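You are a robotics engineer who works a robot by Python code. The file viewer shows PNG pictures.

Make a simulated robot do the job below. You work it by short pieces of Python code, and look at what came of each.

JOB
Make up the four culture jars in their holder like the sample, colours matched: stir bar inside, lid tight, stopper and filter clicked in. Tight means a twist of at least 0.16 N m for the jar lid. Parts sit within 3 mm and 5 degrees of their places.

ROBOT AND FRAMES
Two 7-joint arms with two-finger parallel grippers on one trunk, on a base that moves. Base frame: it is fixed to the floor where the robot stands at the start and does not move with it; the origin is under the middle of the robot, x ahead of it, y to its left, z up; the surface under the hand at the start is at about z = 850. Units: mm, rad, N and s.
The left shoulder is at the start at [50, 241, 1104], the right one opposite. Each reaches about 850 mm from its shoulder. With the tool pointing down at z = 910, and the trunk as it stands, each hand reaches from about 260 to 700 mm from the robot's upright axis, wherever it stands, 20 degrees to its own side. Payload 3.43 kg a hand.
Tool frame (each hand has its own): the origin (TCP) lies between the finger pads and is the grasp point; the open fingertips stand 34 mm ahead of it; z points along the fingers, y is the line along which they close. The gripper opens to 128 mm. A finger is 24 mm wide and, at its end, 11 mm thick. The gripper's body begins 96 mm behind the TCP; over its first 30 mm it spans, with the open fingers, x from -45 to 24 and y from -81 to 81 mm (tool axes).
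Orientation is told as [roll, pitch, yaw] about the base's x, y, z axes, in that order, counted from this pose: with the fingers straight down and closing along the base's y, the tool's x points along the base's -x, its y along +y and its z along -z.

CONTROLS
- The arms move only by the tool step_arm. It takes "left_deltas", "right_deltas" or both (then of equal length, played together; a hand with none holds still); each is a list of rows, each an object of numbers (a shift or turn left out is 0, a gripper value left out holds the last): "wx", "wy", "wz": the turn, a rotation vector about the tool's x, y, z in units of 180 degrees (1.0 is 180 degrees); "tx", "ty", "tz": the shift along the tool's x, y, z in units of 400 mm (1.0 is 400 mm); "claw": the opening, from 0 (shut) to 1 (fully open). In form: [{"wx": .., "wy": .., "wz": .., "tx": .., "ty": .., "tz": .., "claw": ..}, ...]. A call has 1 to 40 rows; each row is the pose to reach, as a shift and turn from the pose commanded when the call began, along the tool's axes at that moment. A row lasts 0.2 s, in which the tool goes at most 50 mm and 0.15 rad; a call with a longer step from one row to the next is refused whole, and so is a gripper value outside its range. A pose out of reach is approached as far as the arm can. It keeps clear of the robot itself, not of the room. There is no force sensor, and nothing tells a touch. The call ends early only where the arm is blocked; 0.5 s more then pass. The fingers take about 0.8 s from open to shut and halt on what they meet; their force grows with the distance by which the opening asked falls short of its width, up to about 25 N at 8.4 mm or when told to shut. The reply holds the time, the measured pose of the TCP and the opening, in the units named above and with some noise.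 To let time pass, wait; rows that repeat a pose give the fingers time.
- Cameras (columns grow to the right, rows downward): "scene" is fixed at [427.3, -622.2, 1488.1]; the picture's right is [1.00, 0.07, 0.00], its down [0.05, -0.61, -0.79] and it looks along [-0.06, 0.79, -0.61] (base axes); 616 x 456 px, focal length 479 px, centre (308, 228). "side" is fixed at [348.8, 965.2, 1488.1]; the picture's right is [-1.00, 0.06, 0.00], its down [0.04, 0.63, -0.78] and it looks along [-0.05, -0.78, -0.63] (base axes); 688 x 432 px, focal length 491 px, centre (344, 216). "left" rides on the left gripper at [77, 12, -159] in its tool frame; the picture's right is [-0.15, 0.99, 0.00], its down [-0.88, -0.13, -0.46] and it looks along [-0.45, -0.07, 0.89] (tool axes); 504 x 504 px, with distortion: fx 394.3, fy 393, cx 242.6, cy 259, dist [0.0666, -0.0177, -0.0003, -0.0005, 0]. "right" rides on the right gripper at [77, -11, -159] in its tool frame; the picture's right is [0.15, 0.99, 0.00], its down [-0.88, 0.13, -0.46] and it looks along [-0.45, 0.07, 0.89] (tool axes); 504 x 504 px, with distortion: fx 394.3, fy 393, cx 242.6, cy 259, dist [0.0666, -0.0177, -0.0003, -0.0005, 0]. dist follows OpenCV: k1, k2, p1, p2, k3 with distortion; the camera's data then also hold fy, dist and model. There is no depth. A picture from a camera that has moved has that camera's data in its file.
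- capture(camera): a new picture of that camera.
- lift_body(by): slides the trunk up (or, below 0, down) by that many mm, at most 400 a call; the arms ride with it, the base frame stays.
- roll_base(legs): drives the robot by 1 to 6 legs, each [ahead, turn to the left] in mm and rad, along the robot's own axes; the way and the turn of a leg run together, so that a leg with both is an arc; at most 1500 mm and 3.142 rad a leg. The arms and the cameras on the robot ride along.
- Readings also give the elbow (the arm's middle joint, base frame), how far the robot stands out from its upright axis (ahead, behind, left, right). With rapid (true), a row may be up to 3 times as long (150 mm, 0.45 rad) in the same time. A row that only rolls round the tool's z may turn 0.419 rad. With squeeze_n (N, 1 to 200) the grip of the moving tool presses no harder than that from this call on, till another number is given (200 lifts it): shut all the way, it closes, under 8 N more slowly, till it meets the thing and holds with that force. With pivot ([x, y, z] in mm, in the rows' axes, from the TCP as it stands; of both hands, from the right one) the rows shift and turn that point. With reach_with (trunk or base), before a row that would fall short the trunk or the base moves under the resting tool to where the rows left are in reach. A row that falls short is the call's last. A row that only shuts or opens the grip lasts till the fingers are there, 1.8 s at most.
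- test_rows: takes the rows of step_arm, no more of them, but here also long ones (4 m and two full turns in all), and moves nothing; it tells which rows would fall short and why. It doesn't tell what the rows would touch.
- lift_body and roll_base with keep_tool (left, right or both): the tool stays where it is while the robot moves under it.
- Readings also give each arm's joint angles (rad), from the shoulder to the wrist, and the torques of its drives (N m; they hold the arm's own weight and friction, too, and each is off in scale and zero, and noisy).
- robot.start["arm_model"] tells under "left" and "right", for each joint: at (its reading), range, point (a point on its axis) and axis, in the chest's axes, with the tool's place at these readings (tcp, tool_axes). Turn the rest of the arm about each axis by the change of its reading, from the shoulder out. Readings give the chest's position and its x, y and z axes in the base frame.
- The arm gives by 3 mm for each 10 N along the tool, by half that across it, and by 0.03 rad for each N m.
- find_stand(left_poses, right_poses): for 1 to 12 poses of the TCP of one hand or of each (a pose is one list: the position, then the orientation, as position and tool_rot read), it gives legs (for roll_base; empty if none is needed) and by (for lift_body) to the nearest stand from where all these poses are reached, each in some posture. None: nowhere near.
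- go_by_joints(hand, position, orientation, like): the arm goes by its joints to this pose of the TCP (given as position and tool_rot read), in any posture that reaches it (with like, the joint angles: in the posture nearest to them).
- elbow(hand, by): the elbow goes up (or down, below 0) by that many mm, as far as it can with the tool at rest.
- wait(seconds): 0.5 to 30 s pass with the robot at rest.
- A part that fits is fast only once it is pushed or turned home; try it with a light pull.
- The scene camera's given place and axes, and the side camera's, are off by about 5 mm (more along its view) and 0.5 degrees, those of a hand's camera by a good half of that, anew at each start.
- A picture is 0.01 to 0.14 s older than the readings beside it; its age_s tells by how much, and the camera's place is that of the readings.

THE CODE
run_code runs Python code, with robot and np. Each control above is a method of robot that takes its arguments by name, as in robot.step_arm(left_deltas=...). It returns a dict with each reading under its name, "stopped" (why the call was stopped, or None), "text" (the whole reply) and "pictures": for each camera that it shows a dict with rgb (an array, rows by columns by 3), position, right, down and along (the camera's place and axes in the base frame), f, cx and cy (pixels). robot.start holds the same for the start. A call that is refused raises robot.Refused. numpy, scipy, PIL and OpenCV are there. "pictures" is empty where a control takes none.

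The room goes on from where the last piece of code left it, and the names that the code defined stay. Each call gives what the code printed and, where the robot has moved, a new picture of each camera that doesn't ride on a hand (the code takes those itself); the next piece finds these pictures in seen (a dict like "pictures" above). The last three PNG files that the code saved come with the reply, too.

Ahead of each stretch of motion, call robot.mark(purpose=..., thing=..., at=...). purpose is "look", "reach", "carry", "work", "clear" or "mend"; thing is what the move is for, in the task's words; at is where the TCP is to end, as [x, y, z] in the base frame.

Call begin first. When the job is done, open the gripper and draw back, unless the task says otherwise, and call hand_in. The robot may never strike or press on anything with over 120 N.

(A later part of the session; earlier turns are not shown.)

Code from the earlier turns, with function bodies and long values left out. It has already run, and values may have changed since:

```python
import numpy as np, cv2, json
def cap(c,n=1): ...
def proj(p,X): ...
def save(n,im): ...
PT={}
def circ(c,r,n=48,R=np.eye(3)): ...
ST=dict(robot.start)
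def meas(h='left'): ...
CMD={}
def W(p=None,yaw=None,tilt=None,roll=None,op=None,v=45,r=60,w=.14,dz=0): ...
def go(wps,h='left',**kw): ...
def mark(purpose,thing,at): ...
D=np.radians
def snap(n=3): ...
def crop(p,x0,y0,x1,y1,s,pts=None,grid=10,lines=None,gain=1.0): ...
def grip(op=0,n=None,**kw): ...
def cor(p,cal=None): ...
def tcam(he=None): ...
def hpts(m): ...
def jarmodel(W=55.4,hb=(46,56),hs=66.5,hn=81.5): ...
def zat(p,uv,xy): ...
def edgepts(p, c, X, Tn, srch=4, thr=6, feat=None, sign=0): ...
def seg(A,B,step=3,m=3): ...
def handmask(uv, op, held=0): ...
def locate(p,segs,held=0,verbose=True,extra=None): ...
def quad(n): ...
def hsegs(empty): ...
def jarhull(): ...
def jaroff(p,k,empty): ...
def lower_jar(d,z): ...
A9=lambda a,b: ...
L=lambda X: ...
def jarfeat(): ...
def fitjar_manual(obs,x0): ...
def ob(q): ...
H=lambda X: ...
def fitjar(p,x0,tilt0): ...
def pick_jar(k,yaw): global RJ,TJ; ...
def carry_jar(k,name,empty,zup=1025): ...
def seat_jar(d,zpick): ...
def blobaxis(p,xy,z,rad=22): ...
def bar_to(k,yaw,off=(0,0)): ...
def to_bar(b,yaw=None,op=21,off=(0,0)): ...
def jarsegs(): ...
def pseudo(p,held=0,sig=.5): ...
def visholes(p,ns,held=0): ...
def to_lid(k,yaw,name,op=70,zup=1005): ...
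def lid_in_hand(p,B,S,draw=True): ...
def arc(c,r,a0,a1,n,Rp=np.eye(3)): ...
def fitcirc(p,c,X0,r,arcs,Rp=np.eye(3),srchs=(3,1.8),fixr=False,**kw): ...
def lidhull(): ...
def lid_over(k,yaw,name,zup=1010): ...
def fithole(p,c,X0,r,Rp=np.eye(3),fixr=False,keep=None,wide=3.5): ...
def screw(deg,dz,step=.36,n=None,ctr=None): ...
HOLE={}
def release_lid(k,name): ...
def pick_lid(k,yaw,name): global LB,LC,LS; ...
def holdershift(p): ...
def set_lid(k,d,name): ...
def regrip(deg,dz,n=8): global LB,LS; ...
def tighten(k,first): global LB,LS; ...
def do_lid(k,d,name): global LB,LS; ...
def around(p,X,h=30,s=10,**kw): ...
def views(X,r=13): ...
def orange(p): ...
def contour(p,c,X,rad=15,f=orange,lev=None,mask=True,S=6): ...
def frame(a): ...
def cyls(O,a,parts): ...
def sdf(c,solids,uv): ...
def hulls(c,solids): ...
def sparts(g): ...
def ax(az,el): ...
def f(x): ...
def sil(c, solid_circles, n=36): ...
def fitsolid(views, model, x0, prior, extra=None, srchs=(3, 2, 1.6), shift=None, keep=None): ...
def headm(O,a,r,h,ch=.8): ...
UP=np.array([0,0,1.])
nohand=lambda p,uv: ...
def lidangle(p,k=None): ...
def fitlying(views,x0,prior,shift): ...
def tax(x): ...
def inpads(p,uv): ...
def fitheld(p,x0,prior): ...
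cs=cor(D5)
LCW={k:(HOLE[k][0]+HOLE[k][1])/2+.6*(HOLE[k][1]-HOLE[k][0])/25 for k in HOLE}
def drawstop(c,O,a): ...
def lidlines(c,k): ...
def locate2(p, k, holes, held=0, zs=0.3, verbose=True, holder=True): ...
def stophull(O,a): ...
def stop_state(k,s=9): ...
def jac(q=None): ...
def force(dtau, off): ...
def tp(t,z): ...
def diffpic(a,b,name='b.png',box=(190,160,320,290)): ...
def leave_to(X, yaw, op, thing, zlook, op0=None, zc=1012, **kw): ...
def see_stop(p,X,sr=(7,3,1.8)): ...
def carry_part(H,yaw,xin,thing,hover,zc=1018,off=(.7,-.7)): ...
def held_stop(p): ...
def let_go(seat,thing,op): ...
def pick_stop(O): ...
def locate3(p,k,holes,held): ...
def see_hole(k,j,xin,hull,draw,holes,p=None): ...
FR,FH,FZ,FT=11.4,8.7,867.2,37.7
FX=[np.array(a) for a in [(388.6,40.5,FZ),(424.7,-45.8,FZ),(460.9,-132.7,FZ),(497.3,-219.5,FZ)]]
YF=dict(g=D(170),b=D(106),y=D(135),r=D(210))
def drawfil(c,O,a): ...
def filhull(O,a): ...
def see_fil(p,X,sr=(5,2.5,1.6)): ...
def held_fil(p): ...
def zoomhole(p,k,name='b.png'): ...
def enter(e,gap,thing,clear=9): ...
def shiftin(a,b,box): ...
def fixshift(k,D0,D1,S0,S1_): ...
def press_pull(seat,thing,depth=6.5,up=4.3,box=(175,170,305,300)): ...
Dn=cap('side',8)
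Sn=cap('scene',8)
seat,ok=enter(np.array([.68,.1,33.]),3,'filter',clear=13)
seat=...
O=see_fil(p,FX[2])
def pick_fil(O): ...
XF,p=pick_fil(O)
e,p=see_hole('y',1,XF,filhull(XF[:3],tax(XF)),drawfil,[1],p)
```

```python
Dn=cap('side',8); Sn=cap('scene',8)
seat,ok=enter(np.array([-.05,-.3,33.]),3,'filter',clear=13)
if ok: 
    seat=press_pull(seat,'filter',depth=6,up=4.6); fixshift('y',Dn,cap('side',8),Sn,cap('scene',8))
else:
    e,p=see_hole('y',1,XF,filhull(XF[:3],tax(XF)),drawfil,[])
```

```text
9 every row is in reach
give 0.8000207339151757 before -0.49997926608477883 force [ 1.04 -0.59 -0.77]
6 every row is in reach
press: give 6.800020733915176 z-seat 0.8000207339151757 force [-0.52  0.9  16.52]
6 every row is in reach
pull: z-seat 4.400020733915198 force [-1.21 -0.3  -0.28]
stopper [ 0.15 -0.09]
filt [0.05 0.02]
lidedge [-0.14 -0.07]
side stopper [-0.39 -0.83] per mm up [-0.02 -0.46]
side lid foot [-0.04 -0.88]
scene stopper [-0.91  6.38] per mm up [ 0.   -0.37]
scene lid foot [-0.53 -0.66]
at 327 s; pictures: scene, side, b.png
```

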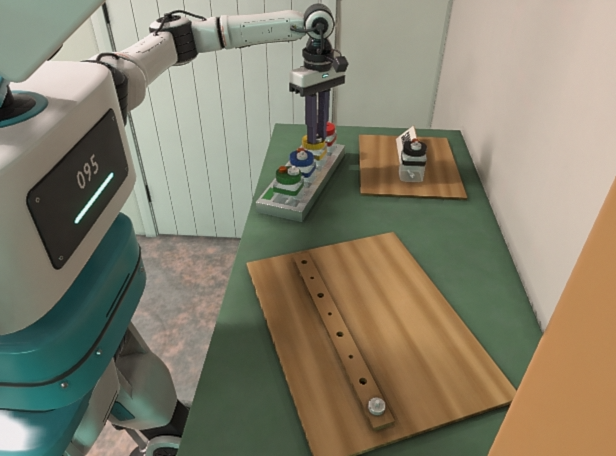

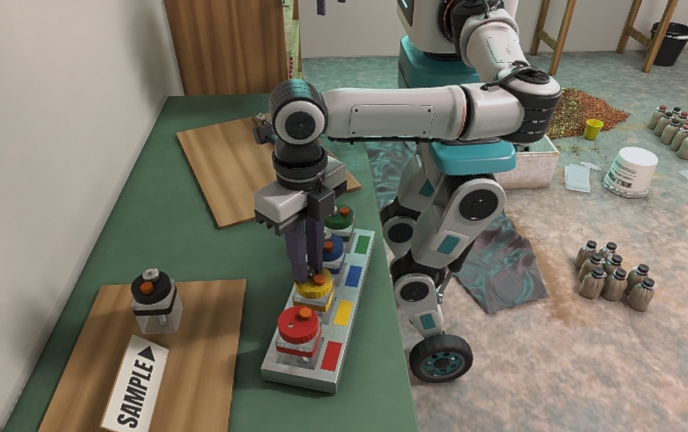

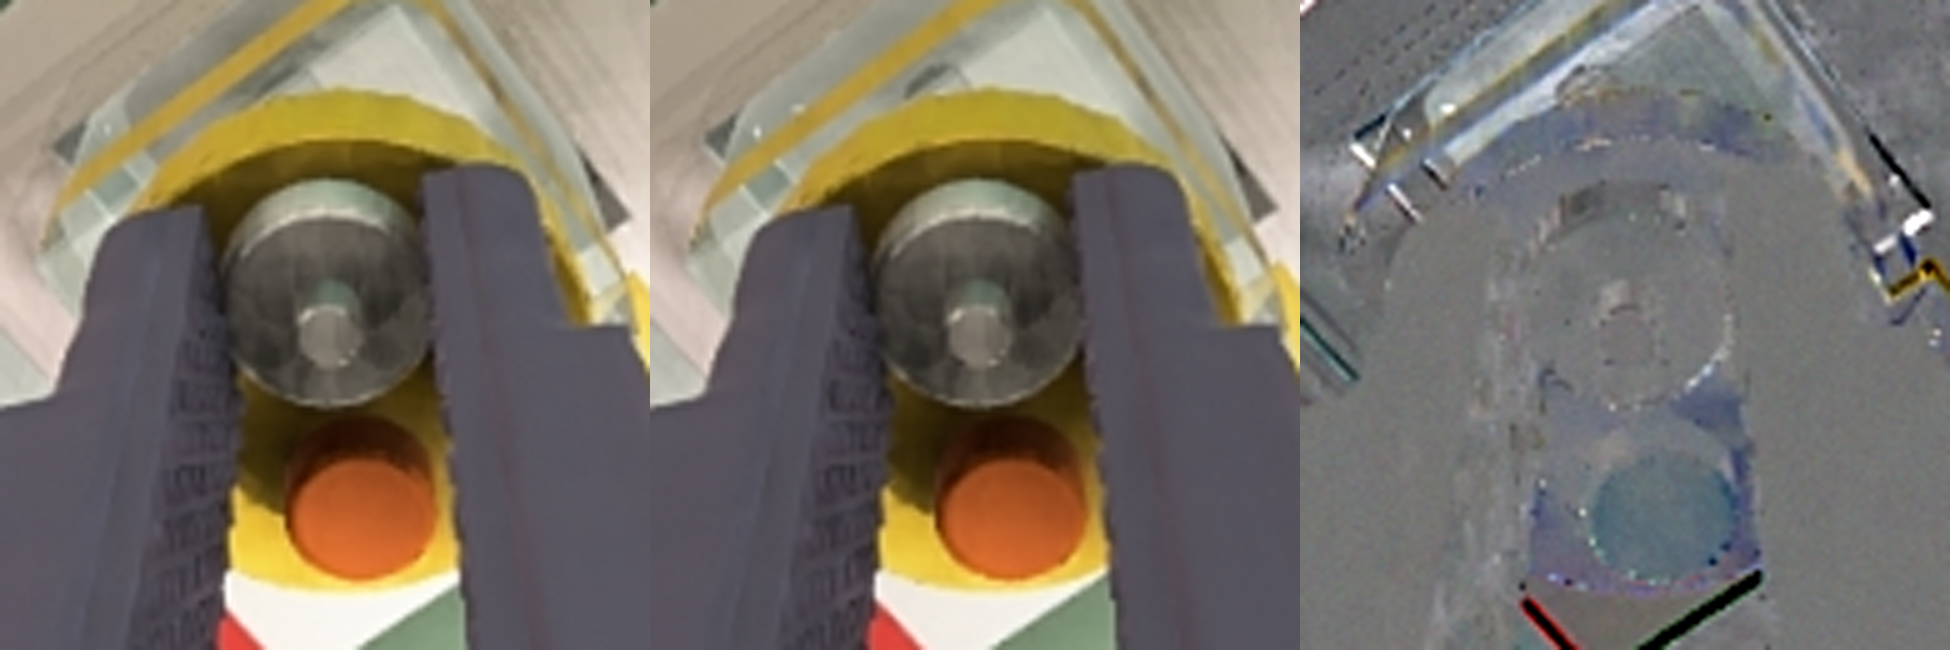

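```python
seat[2]=982.6
let_go(seat,'filter',34)
leave_to(FX[3]-[.3,0,0],D(185),38,'filter',929,zc=1022)
p=snap(4); save('b.png',p['rgb'])
O=see_fil(p,FX[3])
```

```text
2 every row is in reach
21 every row is in reach
t 333.0 pos [ 496.7 -218.9  929.5] err [-0.3  0.6  0.5] roterr [0.0017, 0.0032, 0.0023] open 38.0 stopped None
  q [1.45, -0.03, -1.473, 1.127, -1.721, 1.611, 1.234] tau [15.04, -0.23, 6.76, 1.7, -0.11, -0.05, -0.03] elbow [355.0, 41.3, 1156.9] chest [-0.6, -168.3, 1191.8]
filter [ 496.22 -218.94  867.2 ] res 0.0724481299157189 36 tool-cmd [-0.39  0.4   0.73]
at 333 s; pictures: scene, side, b.png, a.png
```

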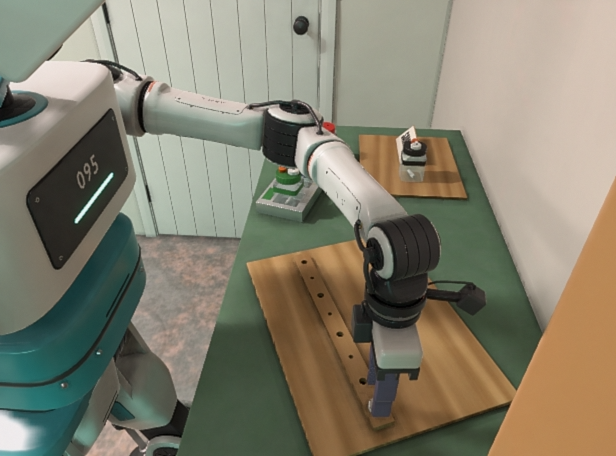

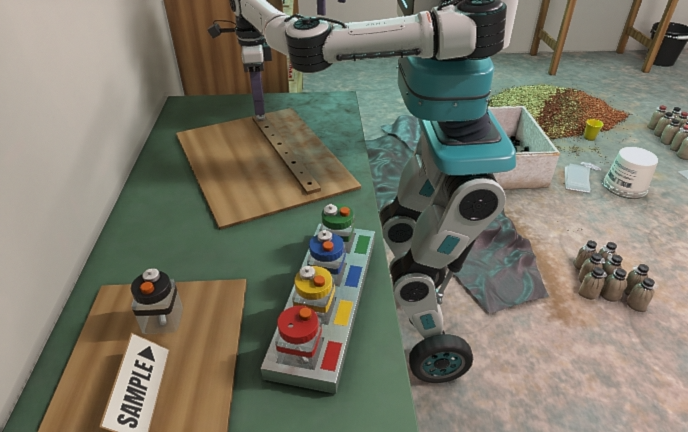

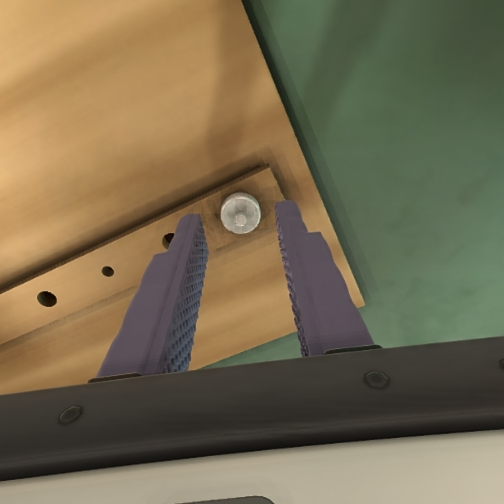

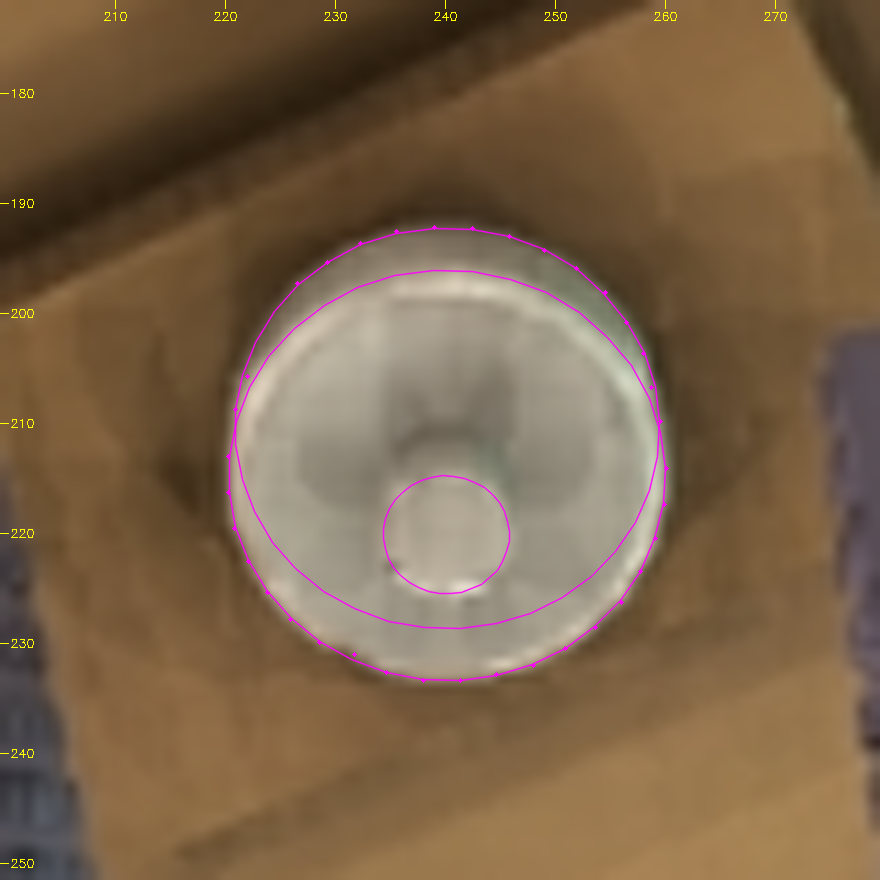

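```python
XF,p=pick_fil(O)
carry_part(HOLE['r'][1],YF['r'],XF,'filter',33,zc=1028,off=(-.2,-.6))
p=snap(4); X2=held_fil(p)
e,p=see_hole('r',1,XF,filhull(XF[:3],tax(XF)),drawfil,[1],p); zoomhole(p,'r')
```

```text
5 every row is in reach
t 335.2 pos [ 496.8 -219.4  904.5] err [ 0.2  -0.06  0.6 ] roterr [0.0007, 0.0031, 0.0023] open 21.6 stopped None
  q [1.41, -0.031, -1.499, 1.115, -1.745, 1.571, 1.227] tau [15.3, -1.08, 6.63, 1.64, -0.07, 0.0, -0.05] elbow [352.8, 47.8, 1144.4] chest [-0.6, -168.3, 1191.8]
in hand [-0.42 -0.09] 0.21189742492740637 25
22 every row is in reach
t 340.2 pos [ 397.8  533.4 1014.1] err [1.69 0.66 0.1 ] roterr [-0.0034, 0.0038, -0.003] open 21.6 stopped None
  q [1.562, 1.276, -1.285, 0.752, -1.777, 1.763, -0.026] tau [9.09, -0.2, 4.51, 1.71, -0.16, -0.04, -0.07] elbow [157.6, 365.1, 1194.3] chest [-0.6, -168.3, 1192.3]
in hand [-0.36 -0.16] 0.18687863995388193 23
locate3 n 41 res 0.16607031293736435
O-hole [ 0.53  1.92 33.  ] tool-cmd [0.86 2.66 0.  ]
at 340 s; pictures: scene, side, a.png, b.png
```

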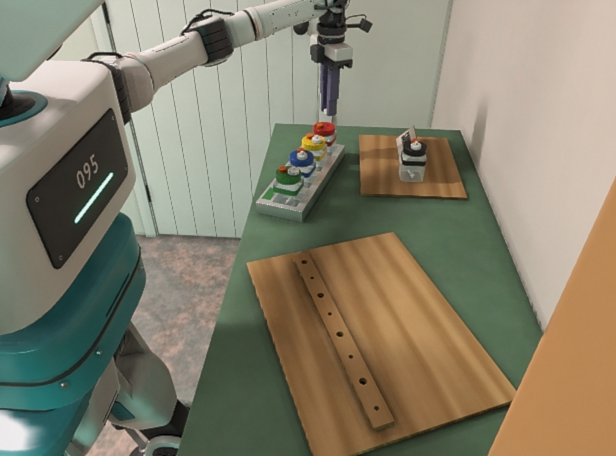

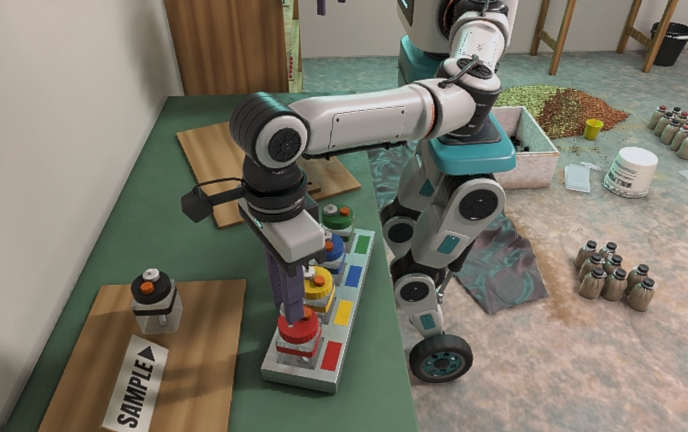

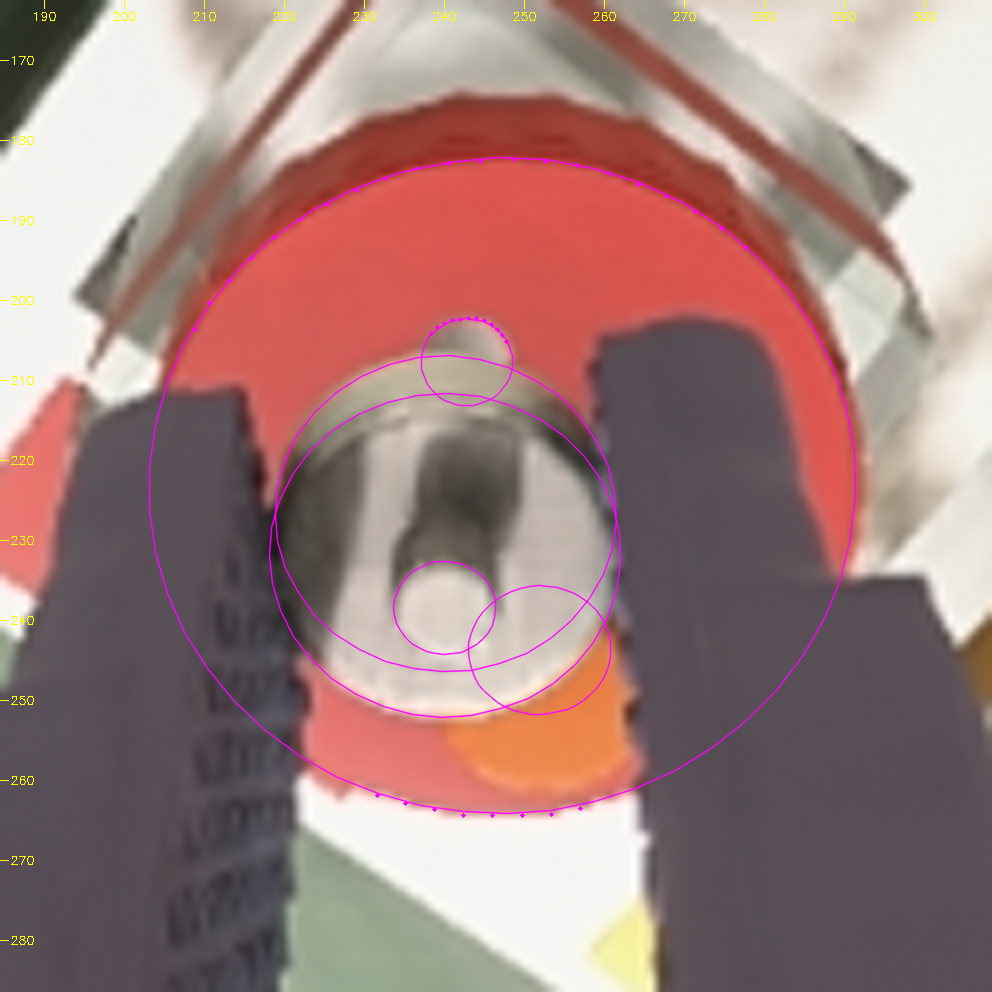

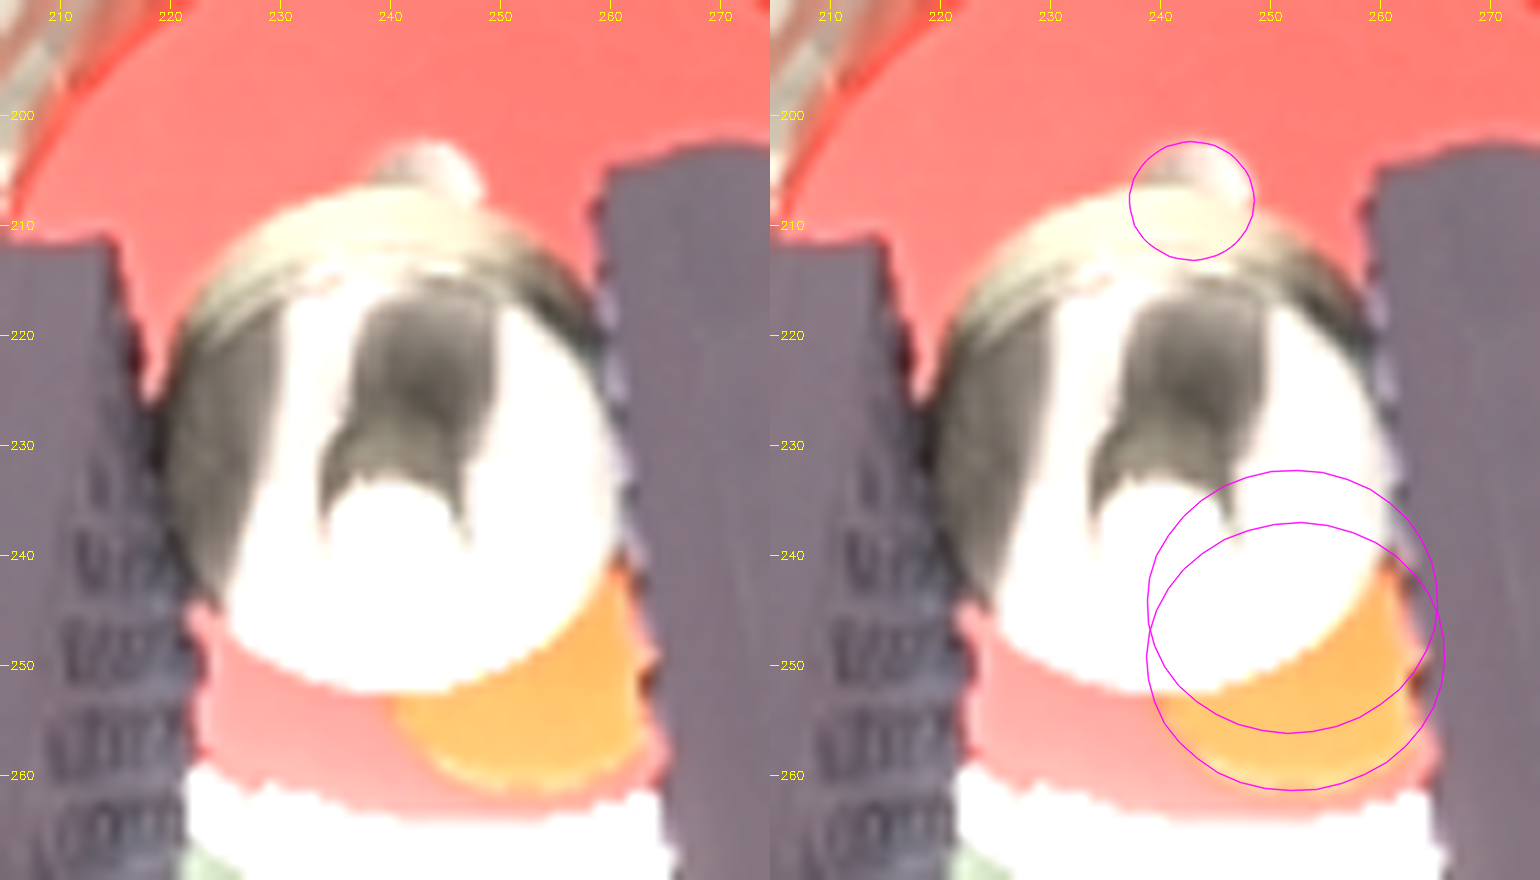

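```python
Dn=cap('side',8); Sn=cap('scene',8)
seat,ok=enter(np.array([.35,1.8,33.]),3.5,'filter',clear=13)
if ok: 
    seat=press_pull(seat,'filter',depth=6,up=4.6); fixshift('r',Dn,cap('side',8),Sn,cap('scene',8))
else:
    e,p=see_hole('r',1,XF,filhull(XF[:3],tax(XF)),drawfil,[])
```

```text
8 every row is in reach
give 0.4999269959232606 before 0.09992699592328336 force [ 1.93 -0.71 -1.04]
6 every row is in reach
press: give 6.899926995923238 z-seat 0.8999269959232379 force [ 0.36  2.25 13.8 ]
6 every row is in reach
pull: z-seat 4.299926995923215 force [-0.66  0.21 -2.17]
stopper [ 0.03 -0.03]
filt [-0.04  0.03]
lidedge [-0.02 -0.13]
side stopper [ 0.65 -1.48] per mm up [-0.04 -0.47]
side lid foot [-0.14 -1.33]
scene stopper [-0.3  -0.85] per mm up [ 0.01 -0.36]
scene lid foot [-0.26 -0.9 ]
at 345 s; pictures: scene, side, b.png
```

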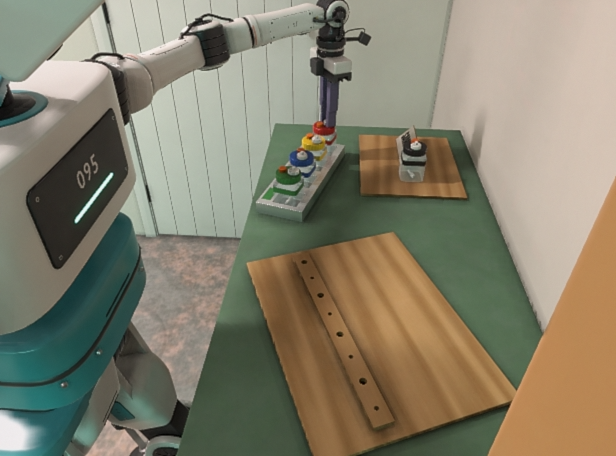

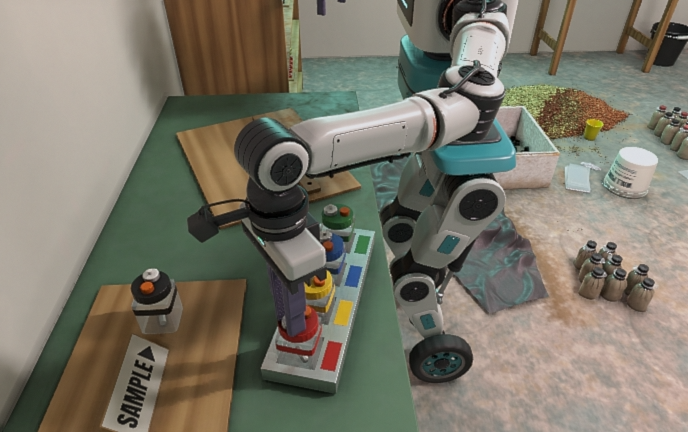

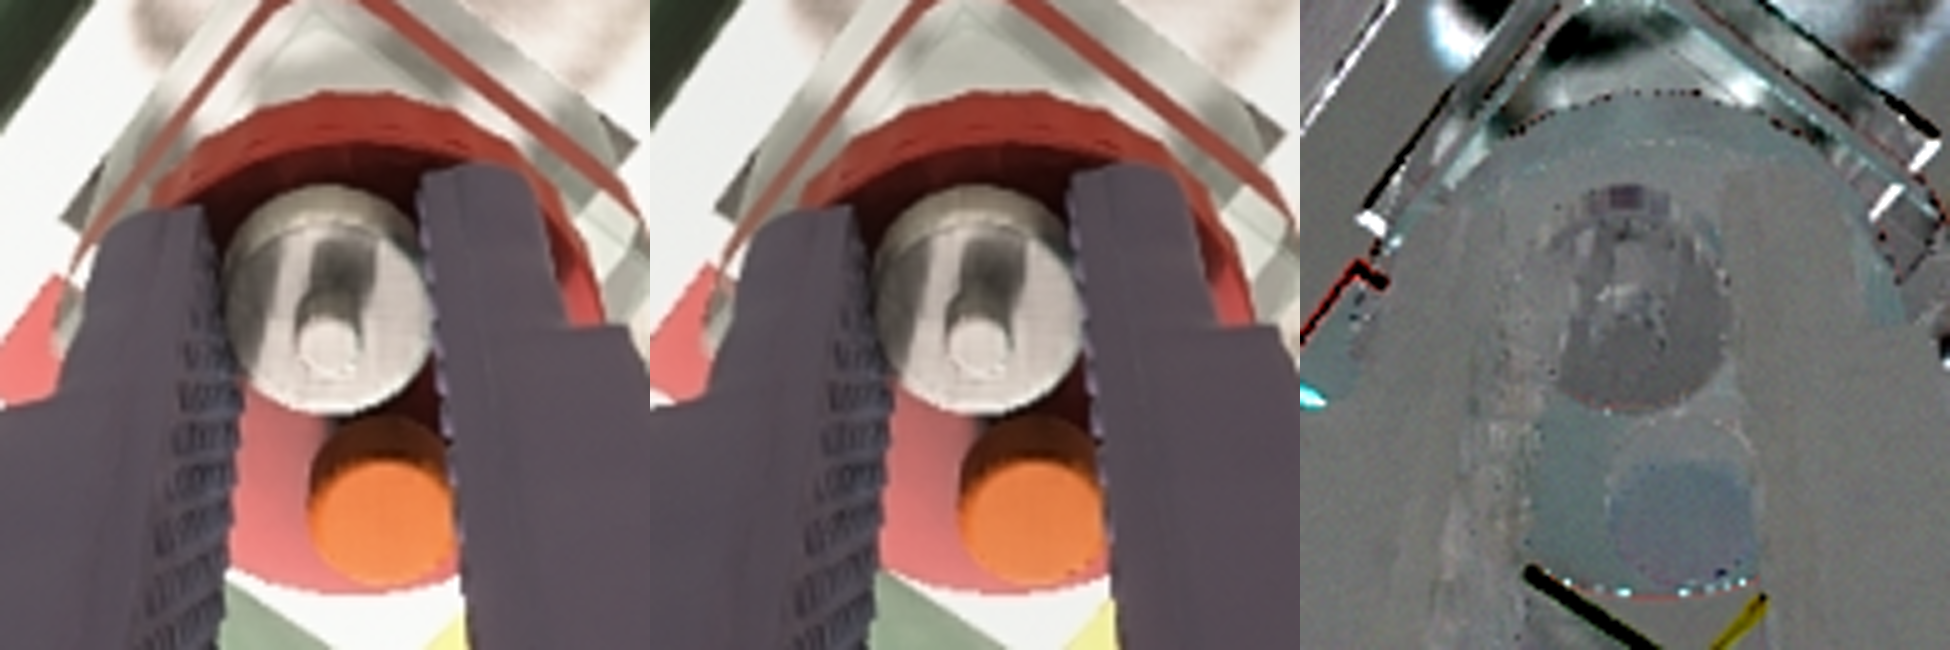

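```python
seat[2]=982.0
let_go(seat,'filter',34)
c=CMD['left'].copy(); fin=np.array([470,365,1085.])
mark('clear','culture jars',fin)
go([W([c[0],c[1],1025],r=18,v=25),W(fin,yaw=D(172),op=128)],squeeze_n=200)
p=snap(5); save('a.png',cv2.resize(p['rgb'][:390],None,fx=3,fy=3,interpolation=cv2.INTER_CUBIC))
Dn=cap('side',10); Sn=cap('scene',10)
save('b.png',np.hstack([crop(Dn,115,190,395,400,5),]))
save('c.png',crop(Sn,245,105,445,230,8))
```

```text
3 every row is in reach
9 every row is in reach
t 348.8 pos [ 469.7  365.5 1085.3] err [-0.3  0.5  0.3] roterr [-0.0017, 0.0023, 0.001] open 128.2 stopped None
  q [1.63, 1.141, -1.206, 1.175, -1.712, 1.969, -0.134] tau [10.52, -0.21, 6.18, 1.34, -0.12, -0.05, 0.0] elbow [193.8, 345.9, 1210.2] chest [-0.8, -168.5, 1193.3]
at 349 s; pictures: scene, side, a.png, b.png, c.png
```

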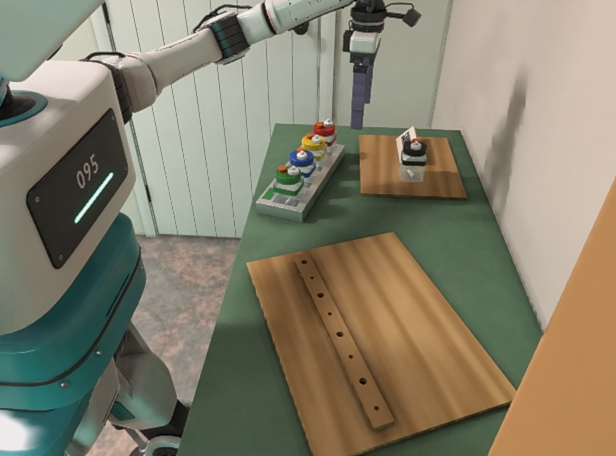

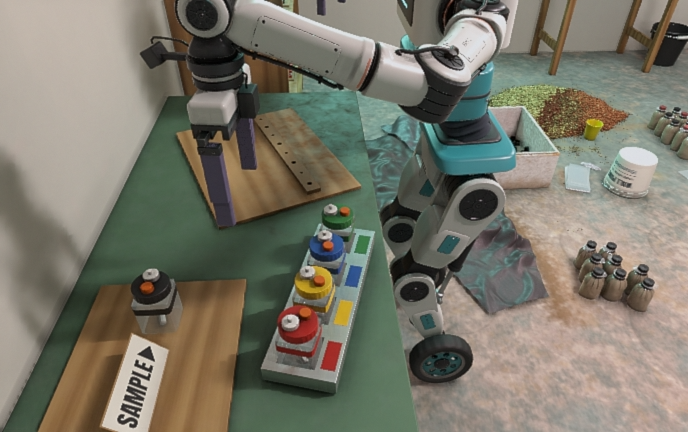

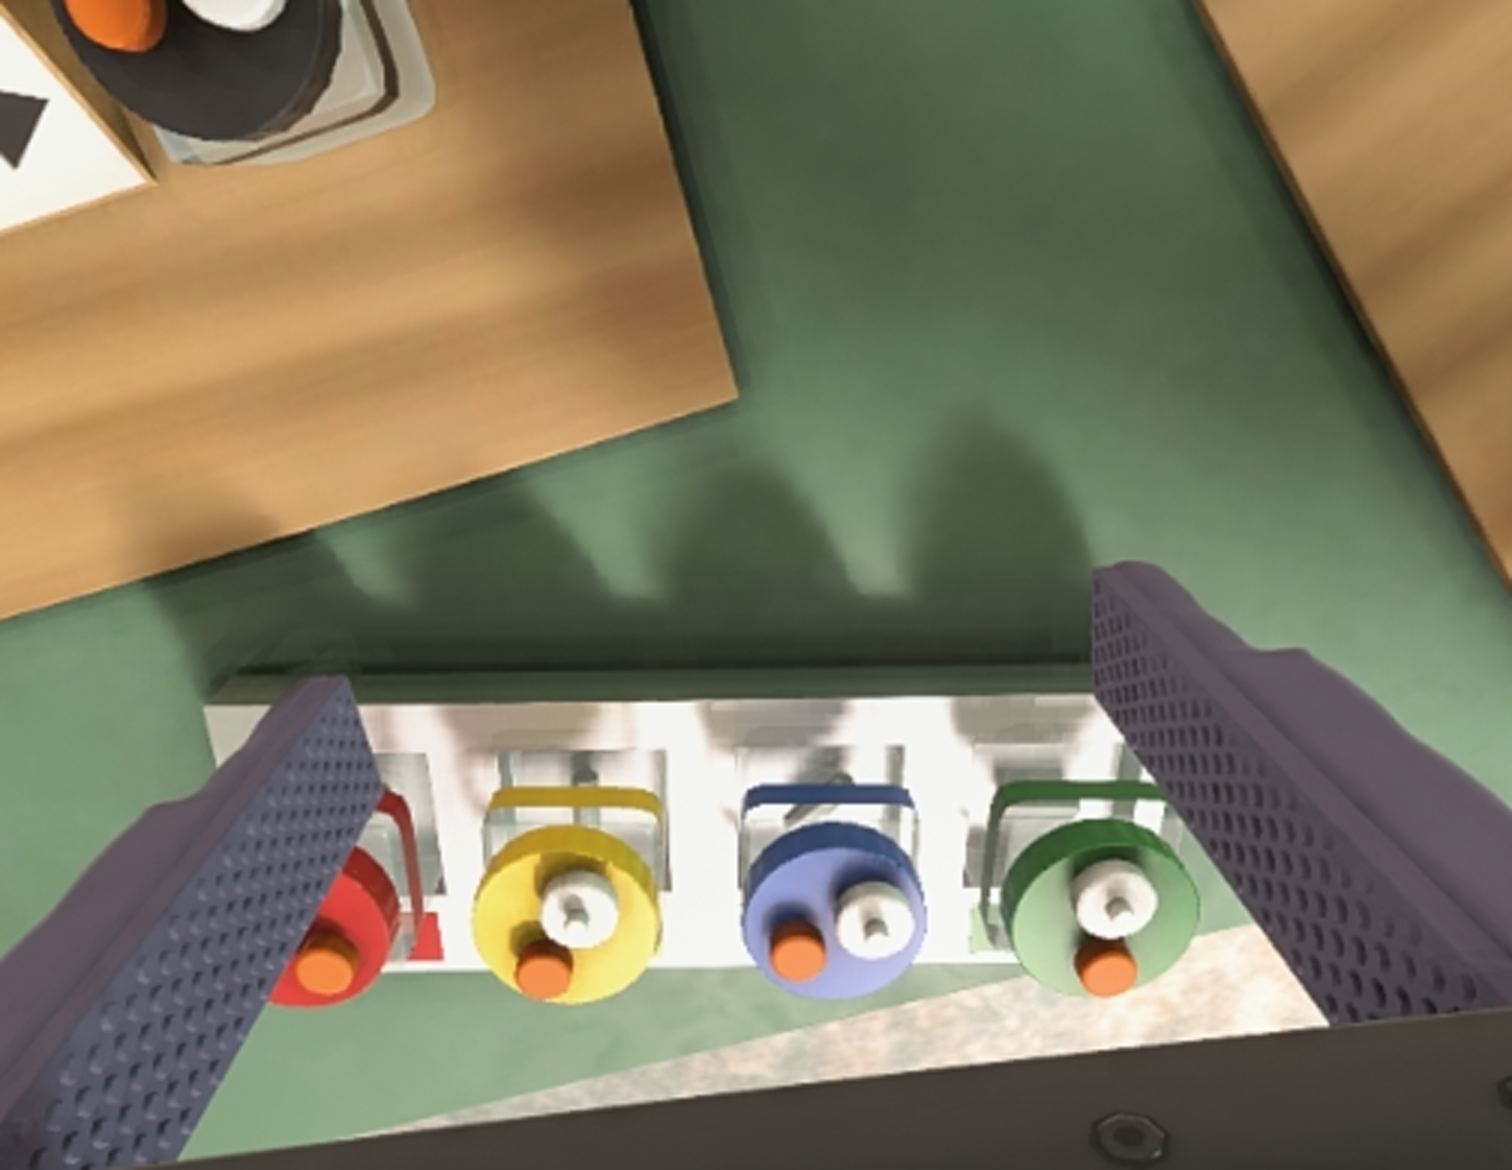

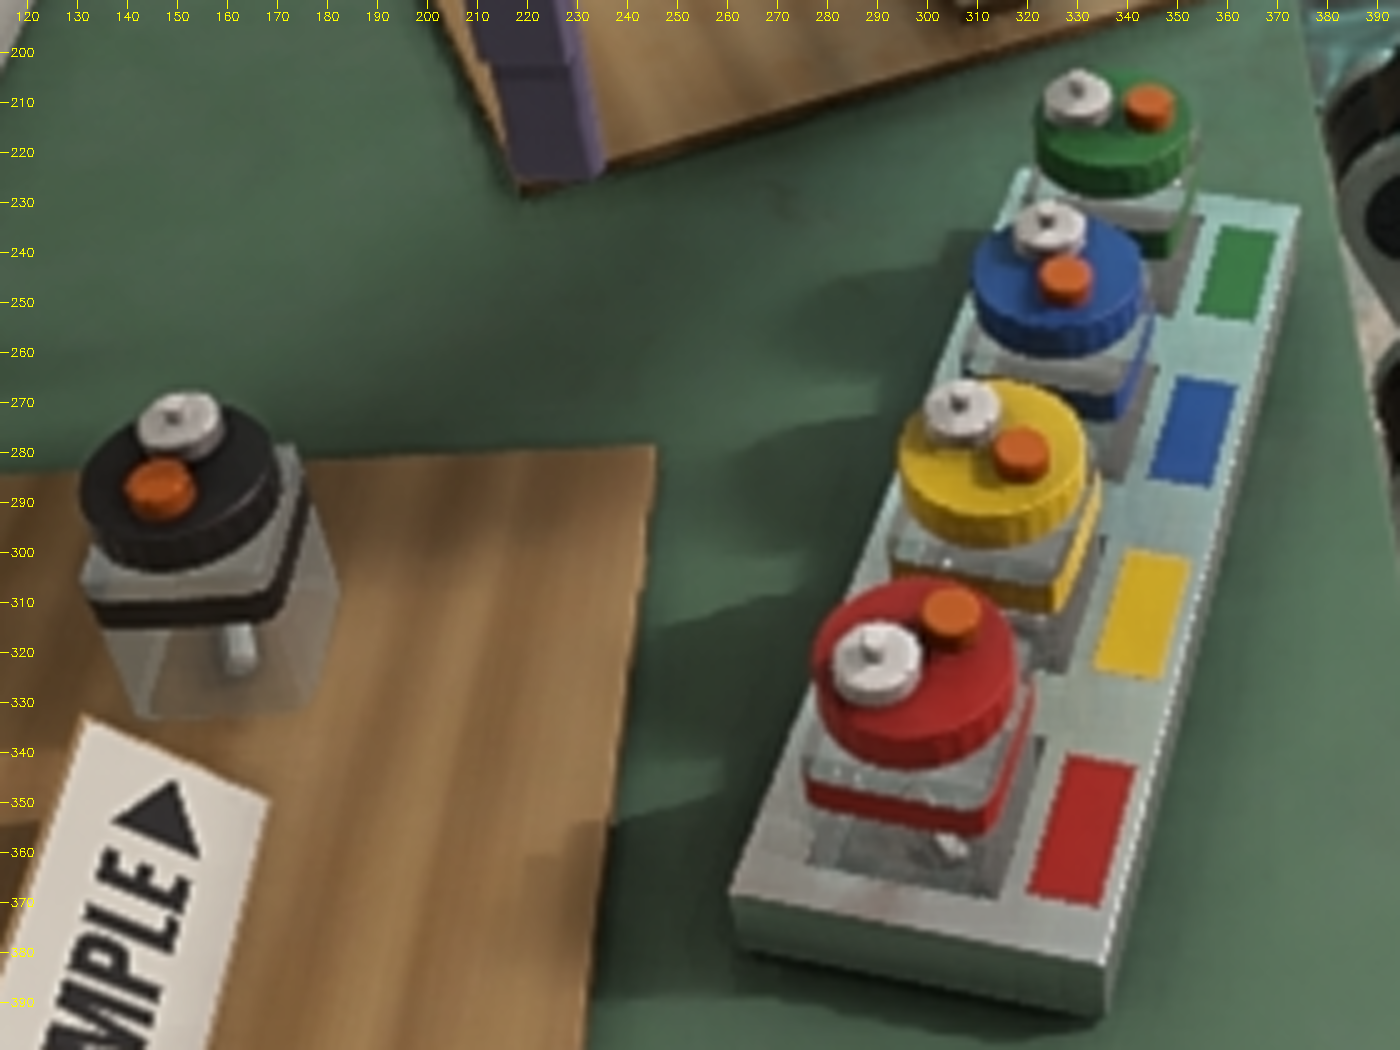

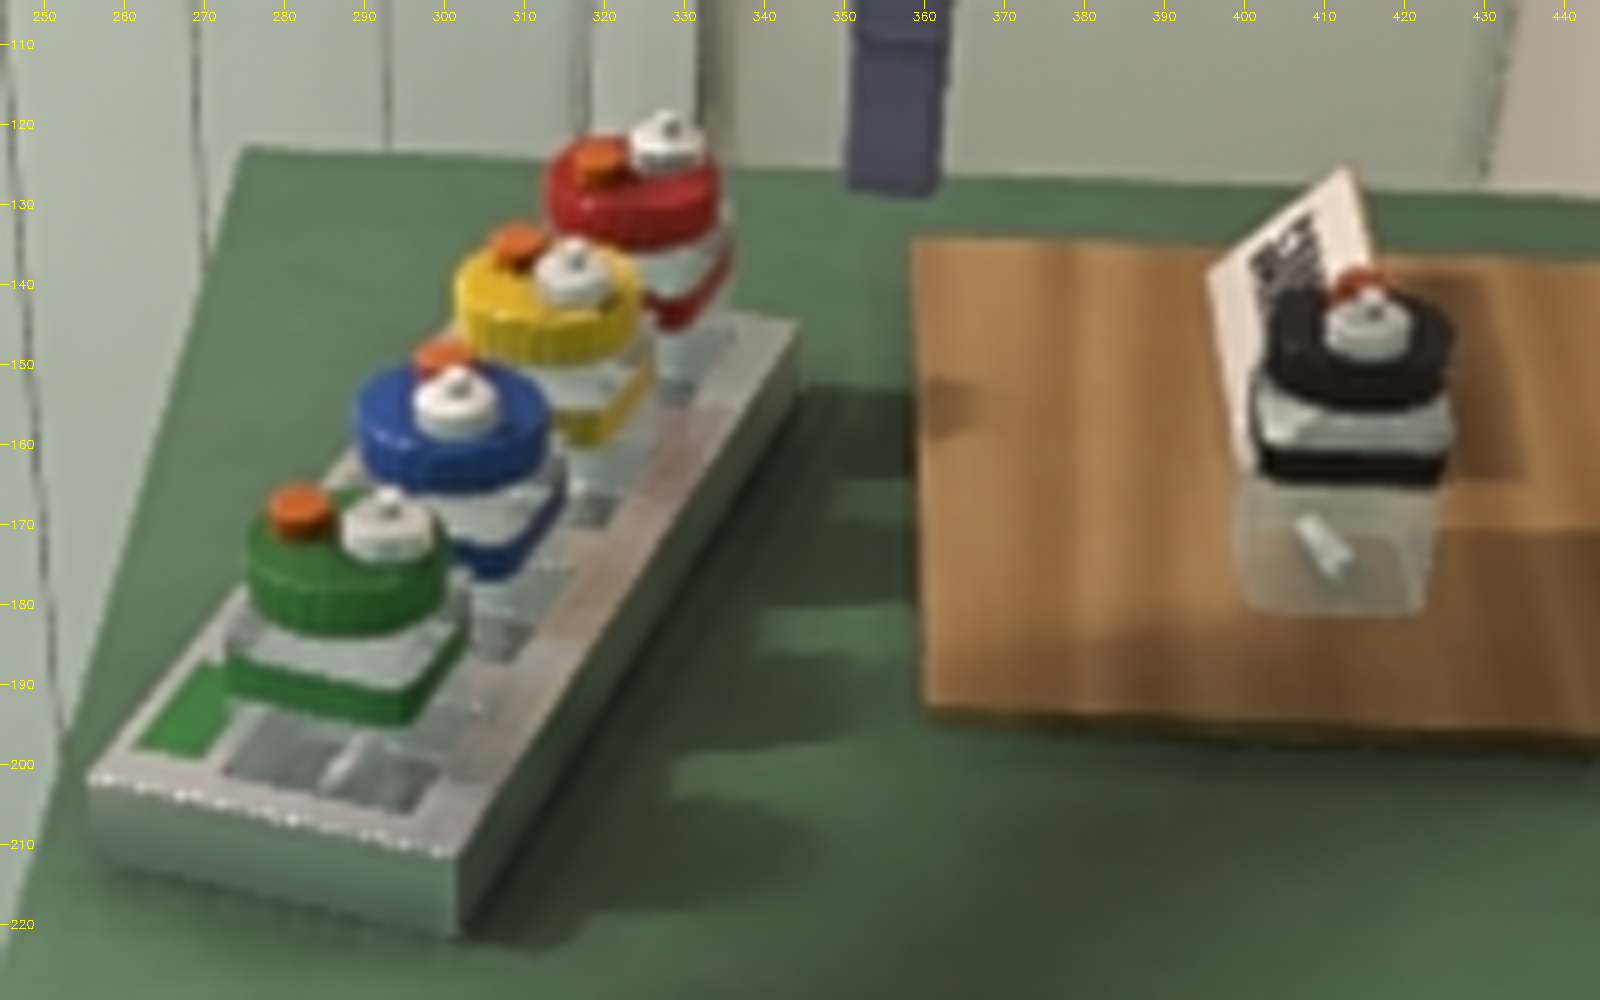

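```python
print(holdershift(Dn))
ims=[]
for k in 'gbyr':
    u=proj(cs,LCW[k])[0].astype(int)
    ims.append(crop(Dn,u[0]-24,u[1]-24,u[0]+24,u[1]+24,10,lines=drawfil(cs,HOLE[k][1],UP)+drawstop(cs,HOLE[k][0],UP)[:2]+[proj(cs,circ(LCW[k],27.6))]))
c=cor(p); ims2=[around(p,LCW[k],40,6,lines=drawfil(c,HOLE[k][1],UP)+drawstop(c,HOLE[k][0],UP)[:2]+[proj(c,circ(LCW[k],27.6))]) for k in 'gbyr']
save('a.png',np.vstack([np.hstack(ims),np.hstack(ims2)]))
for k in 'gbyr': print(k,LCW[k][:2]-PT['P'+k][:2])
```

```text
[-0.13  0.31  0.07]
g [0.44 0.2 ]
b [0.35 0.05]
y [0.23 0.04]
r [0.01 0.3 ]
at 349 s; pictures: a.png
```

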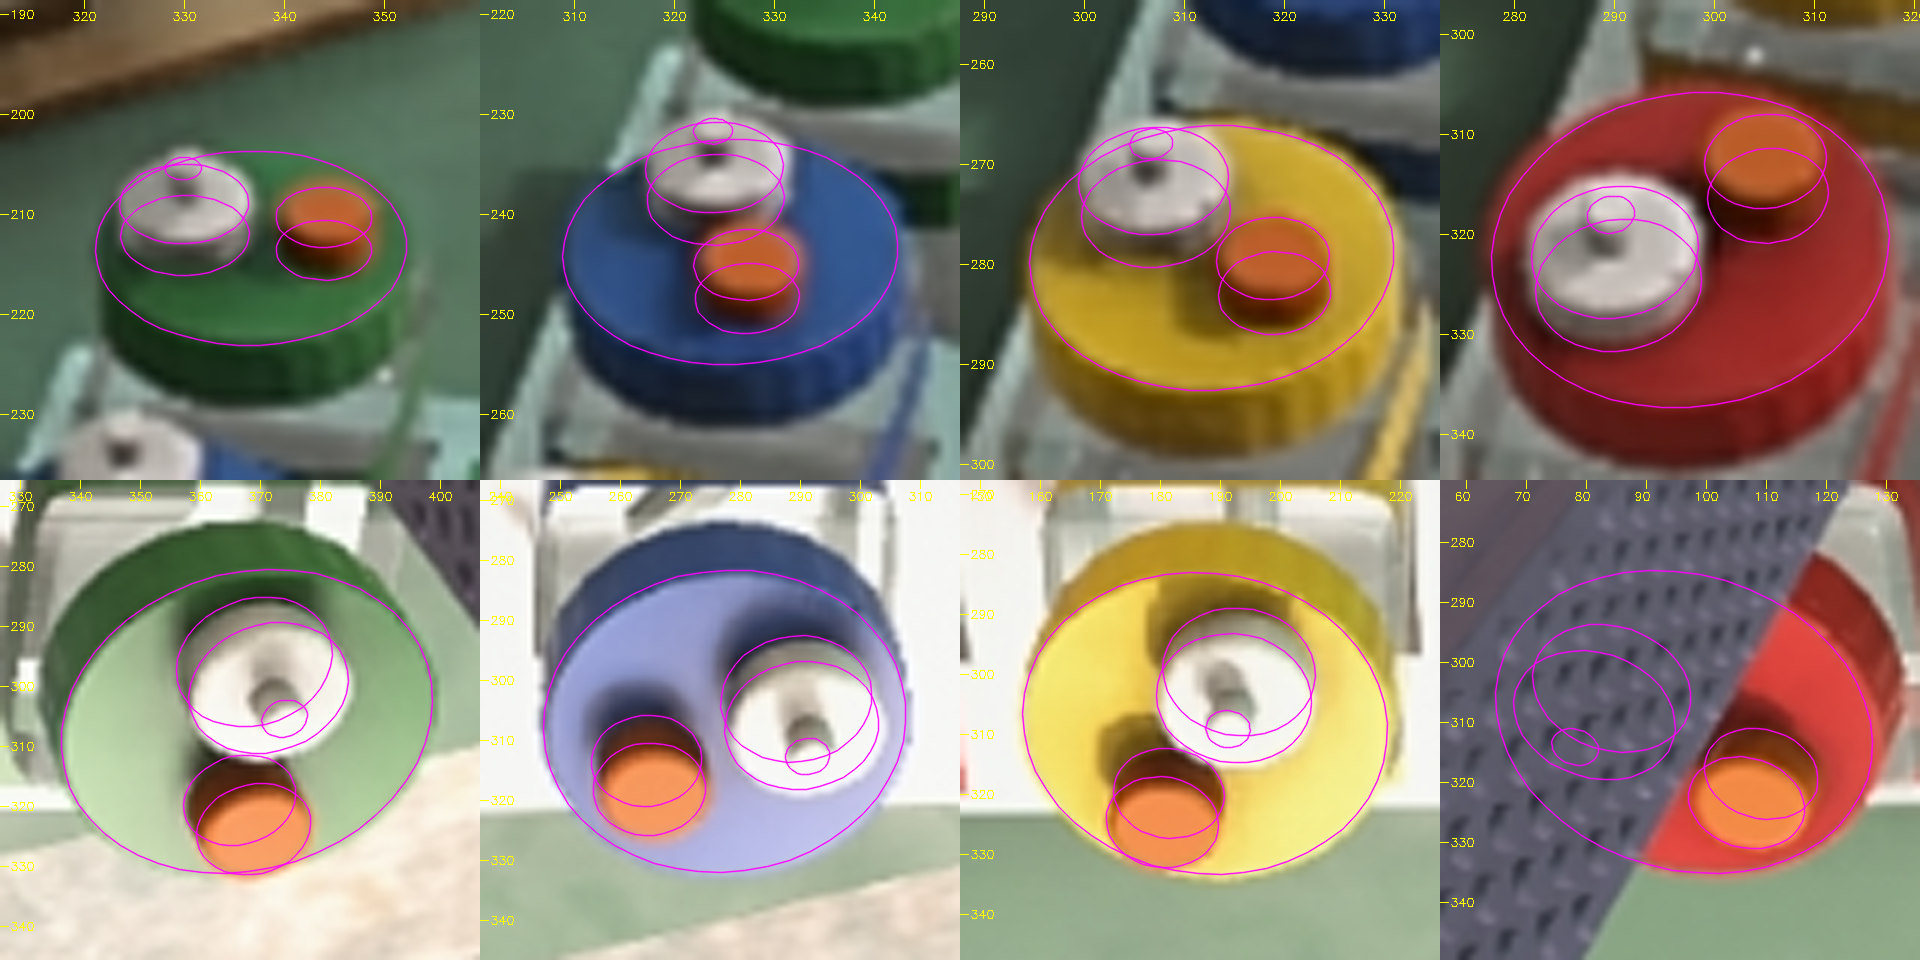

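Request:
hand_in()

```text
Handed in.
```

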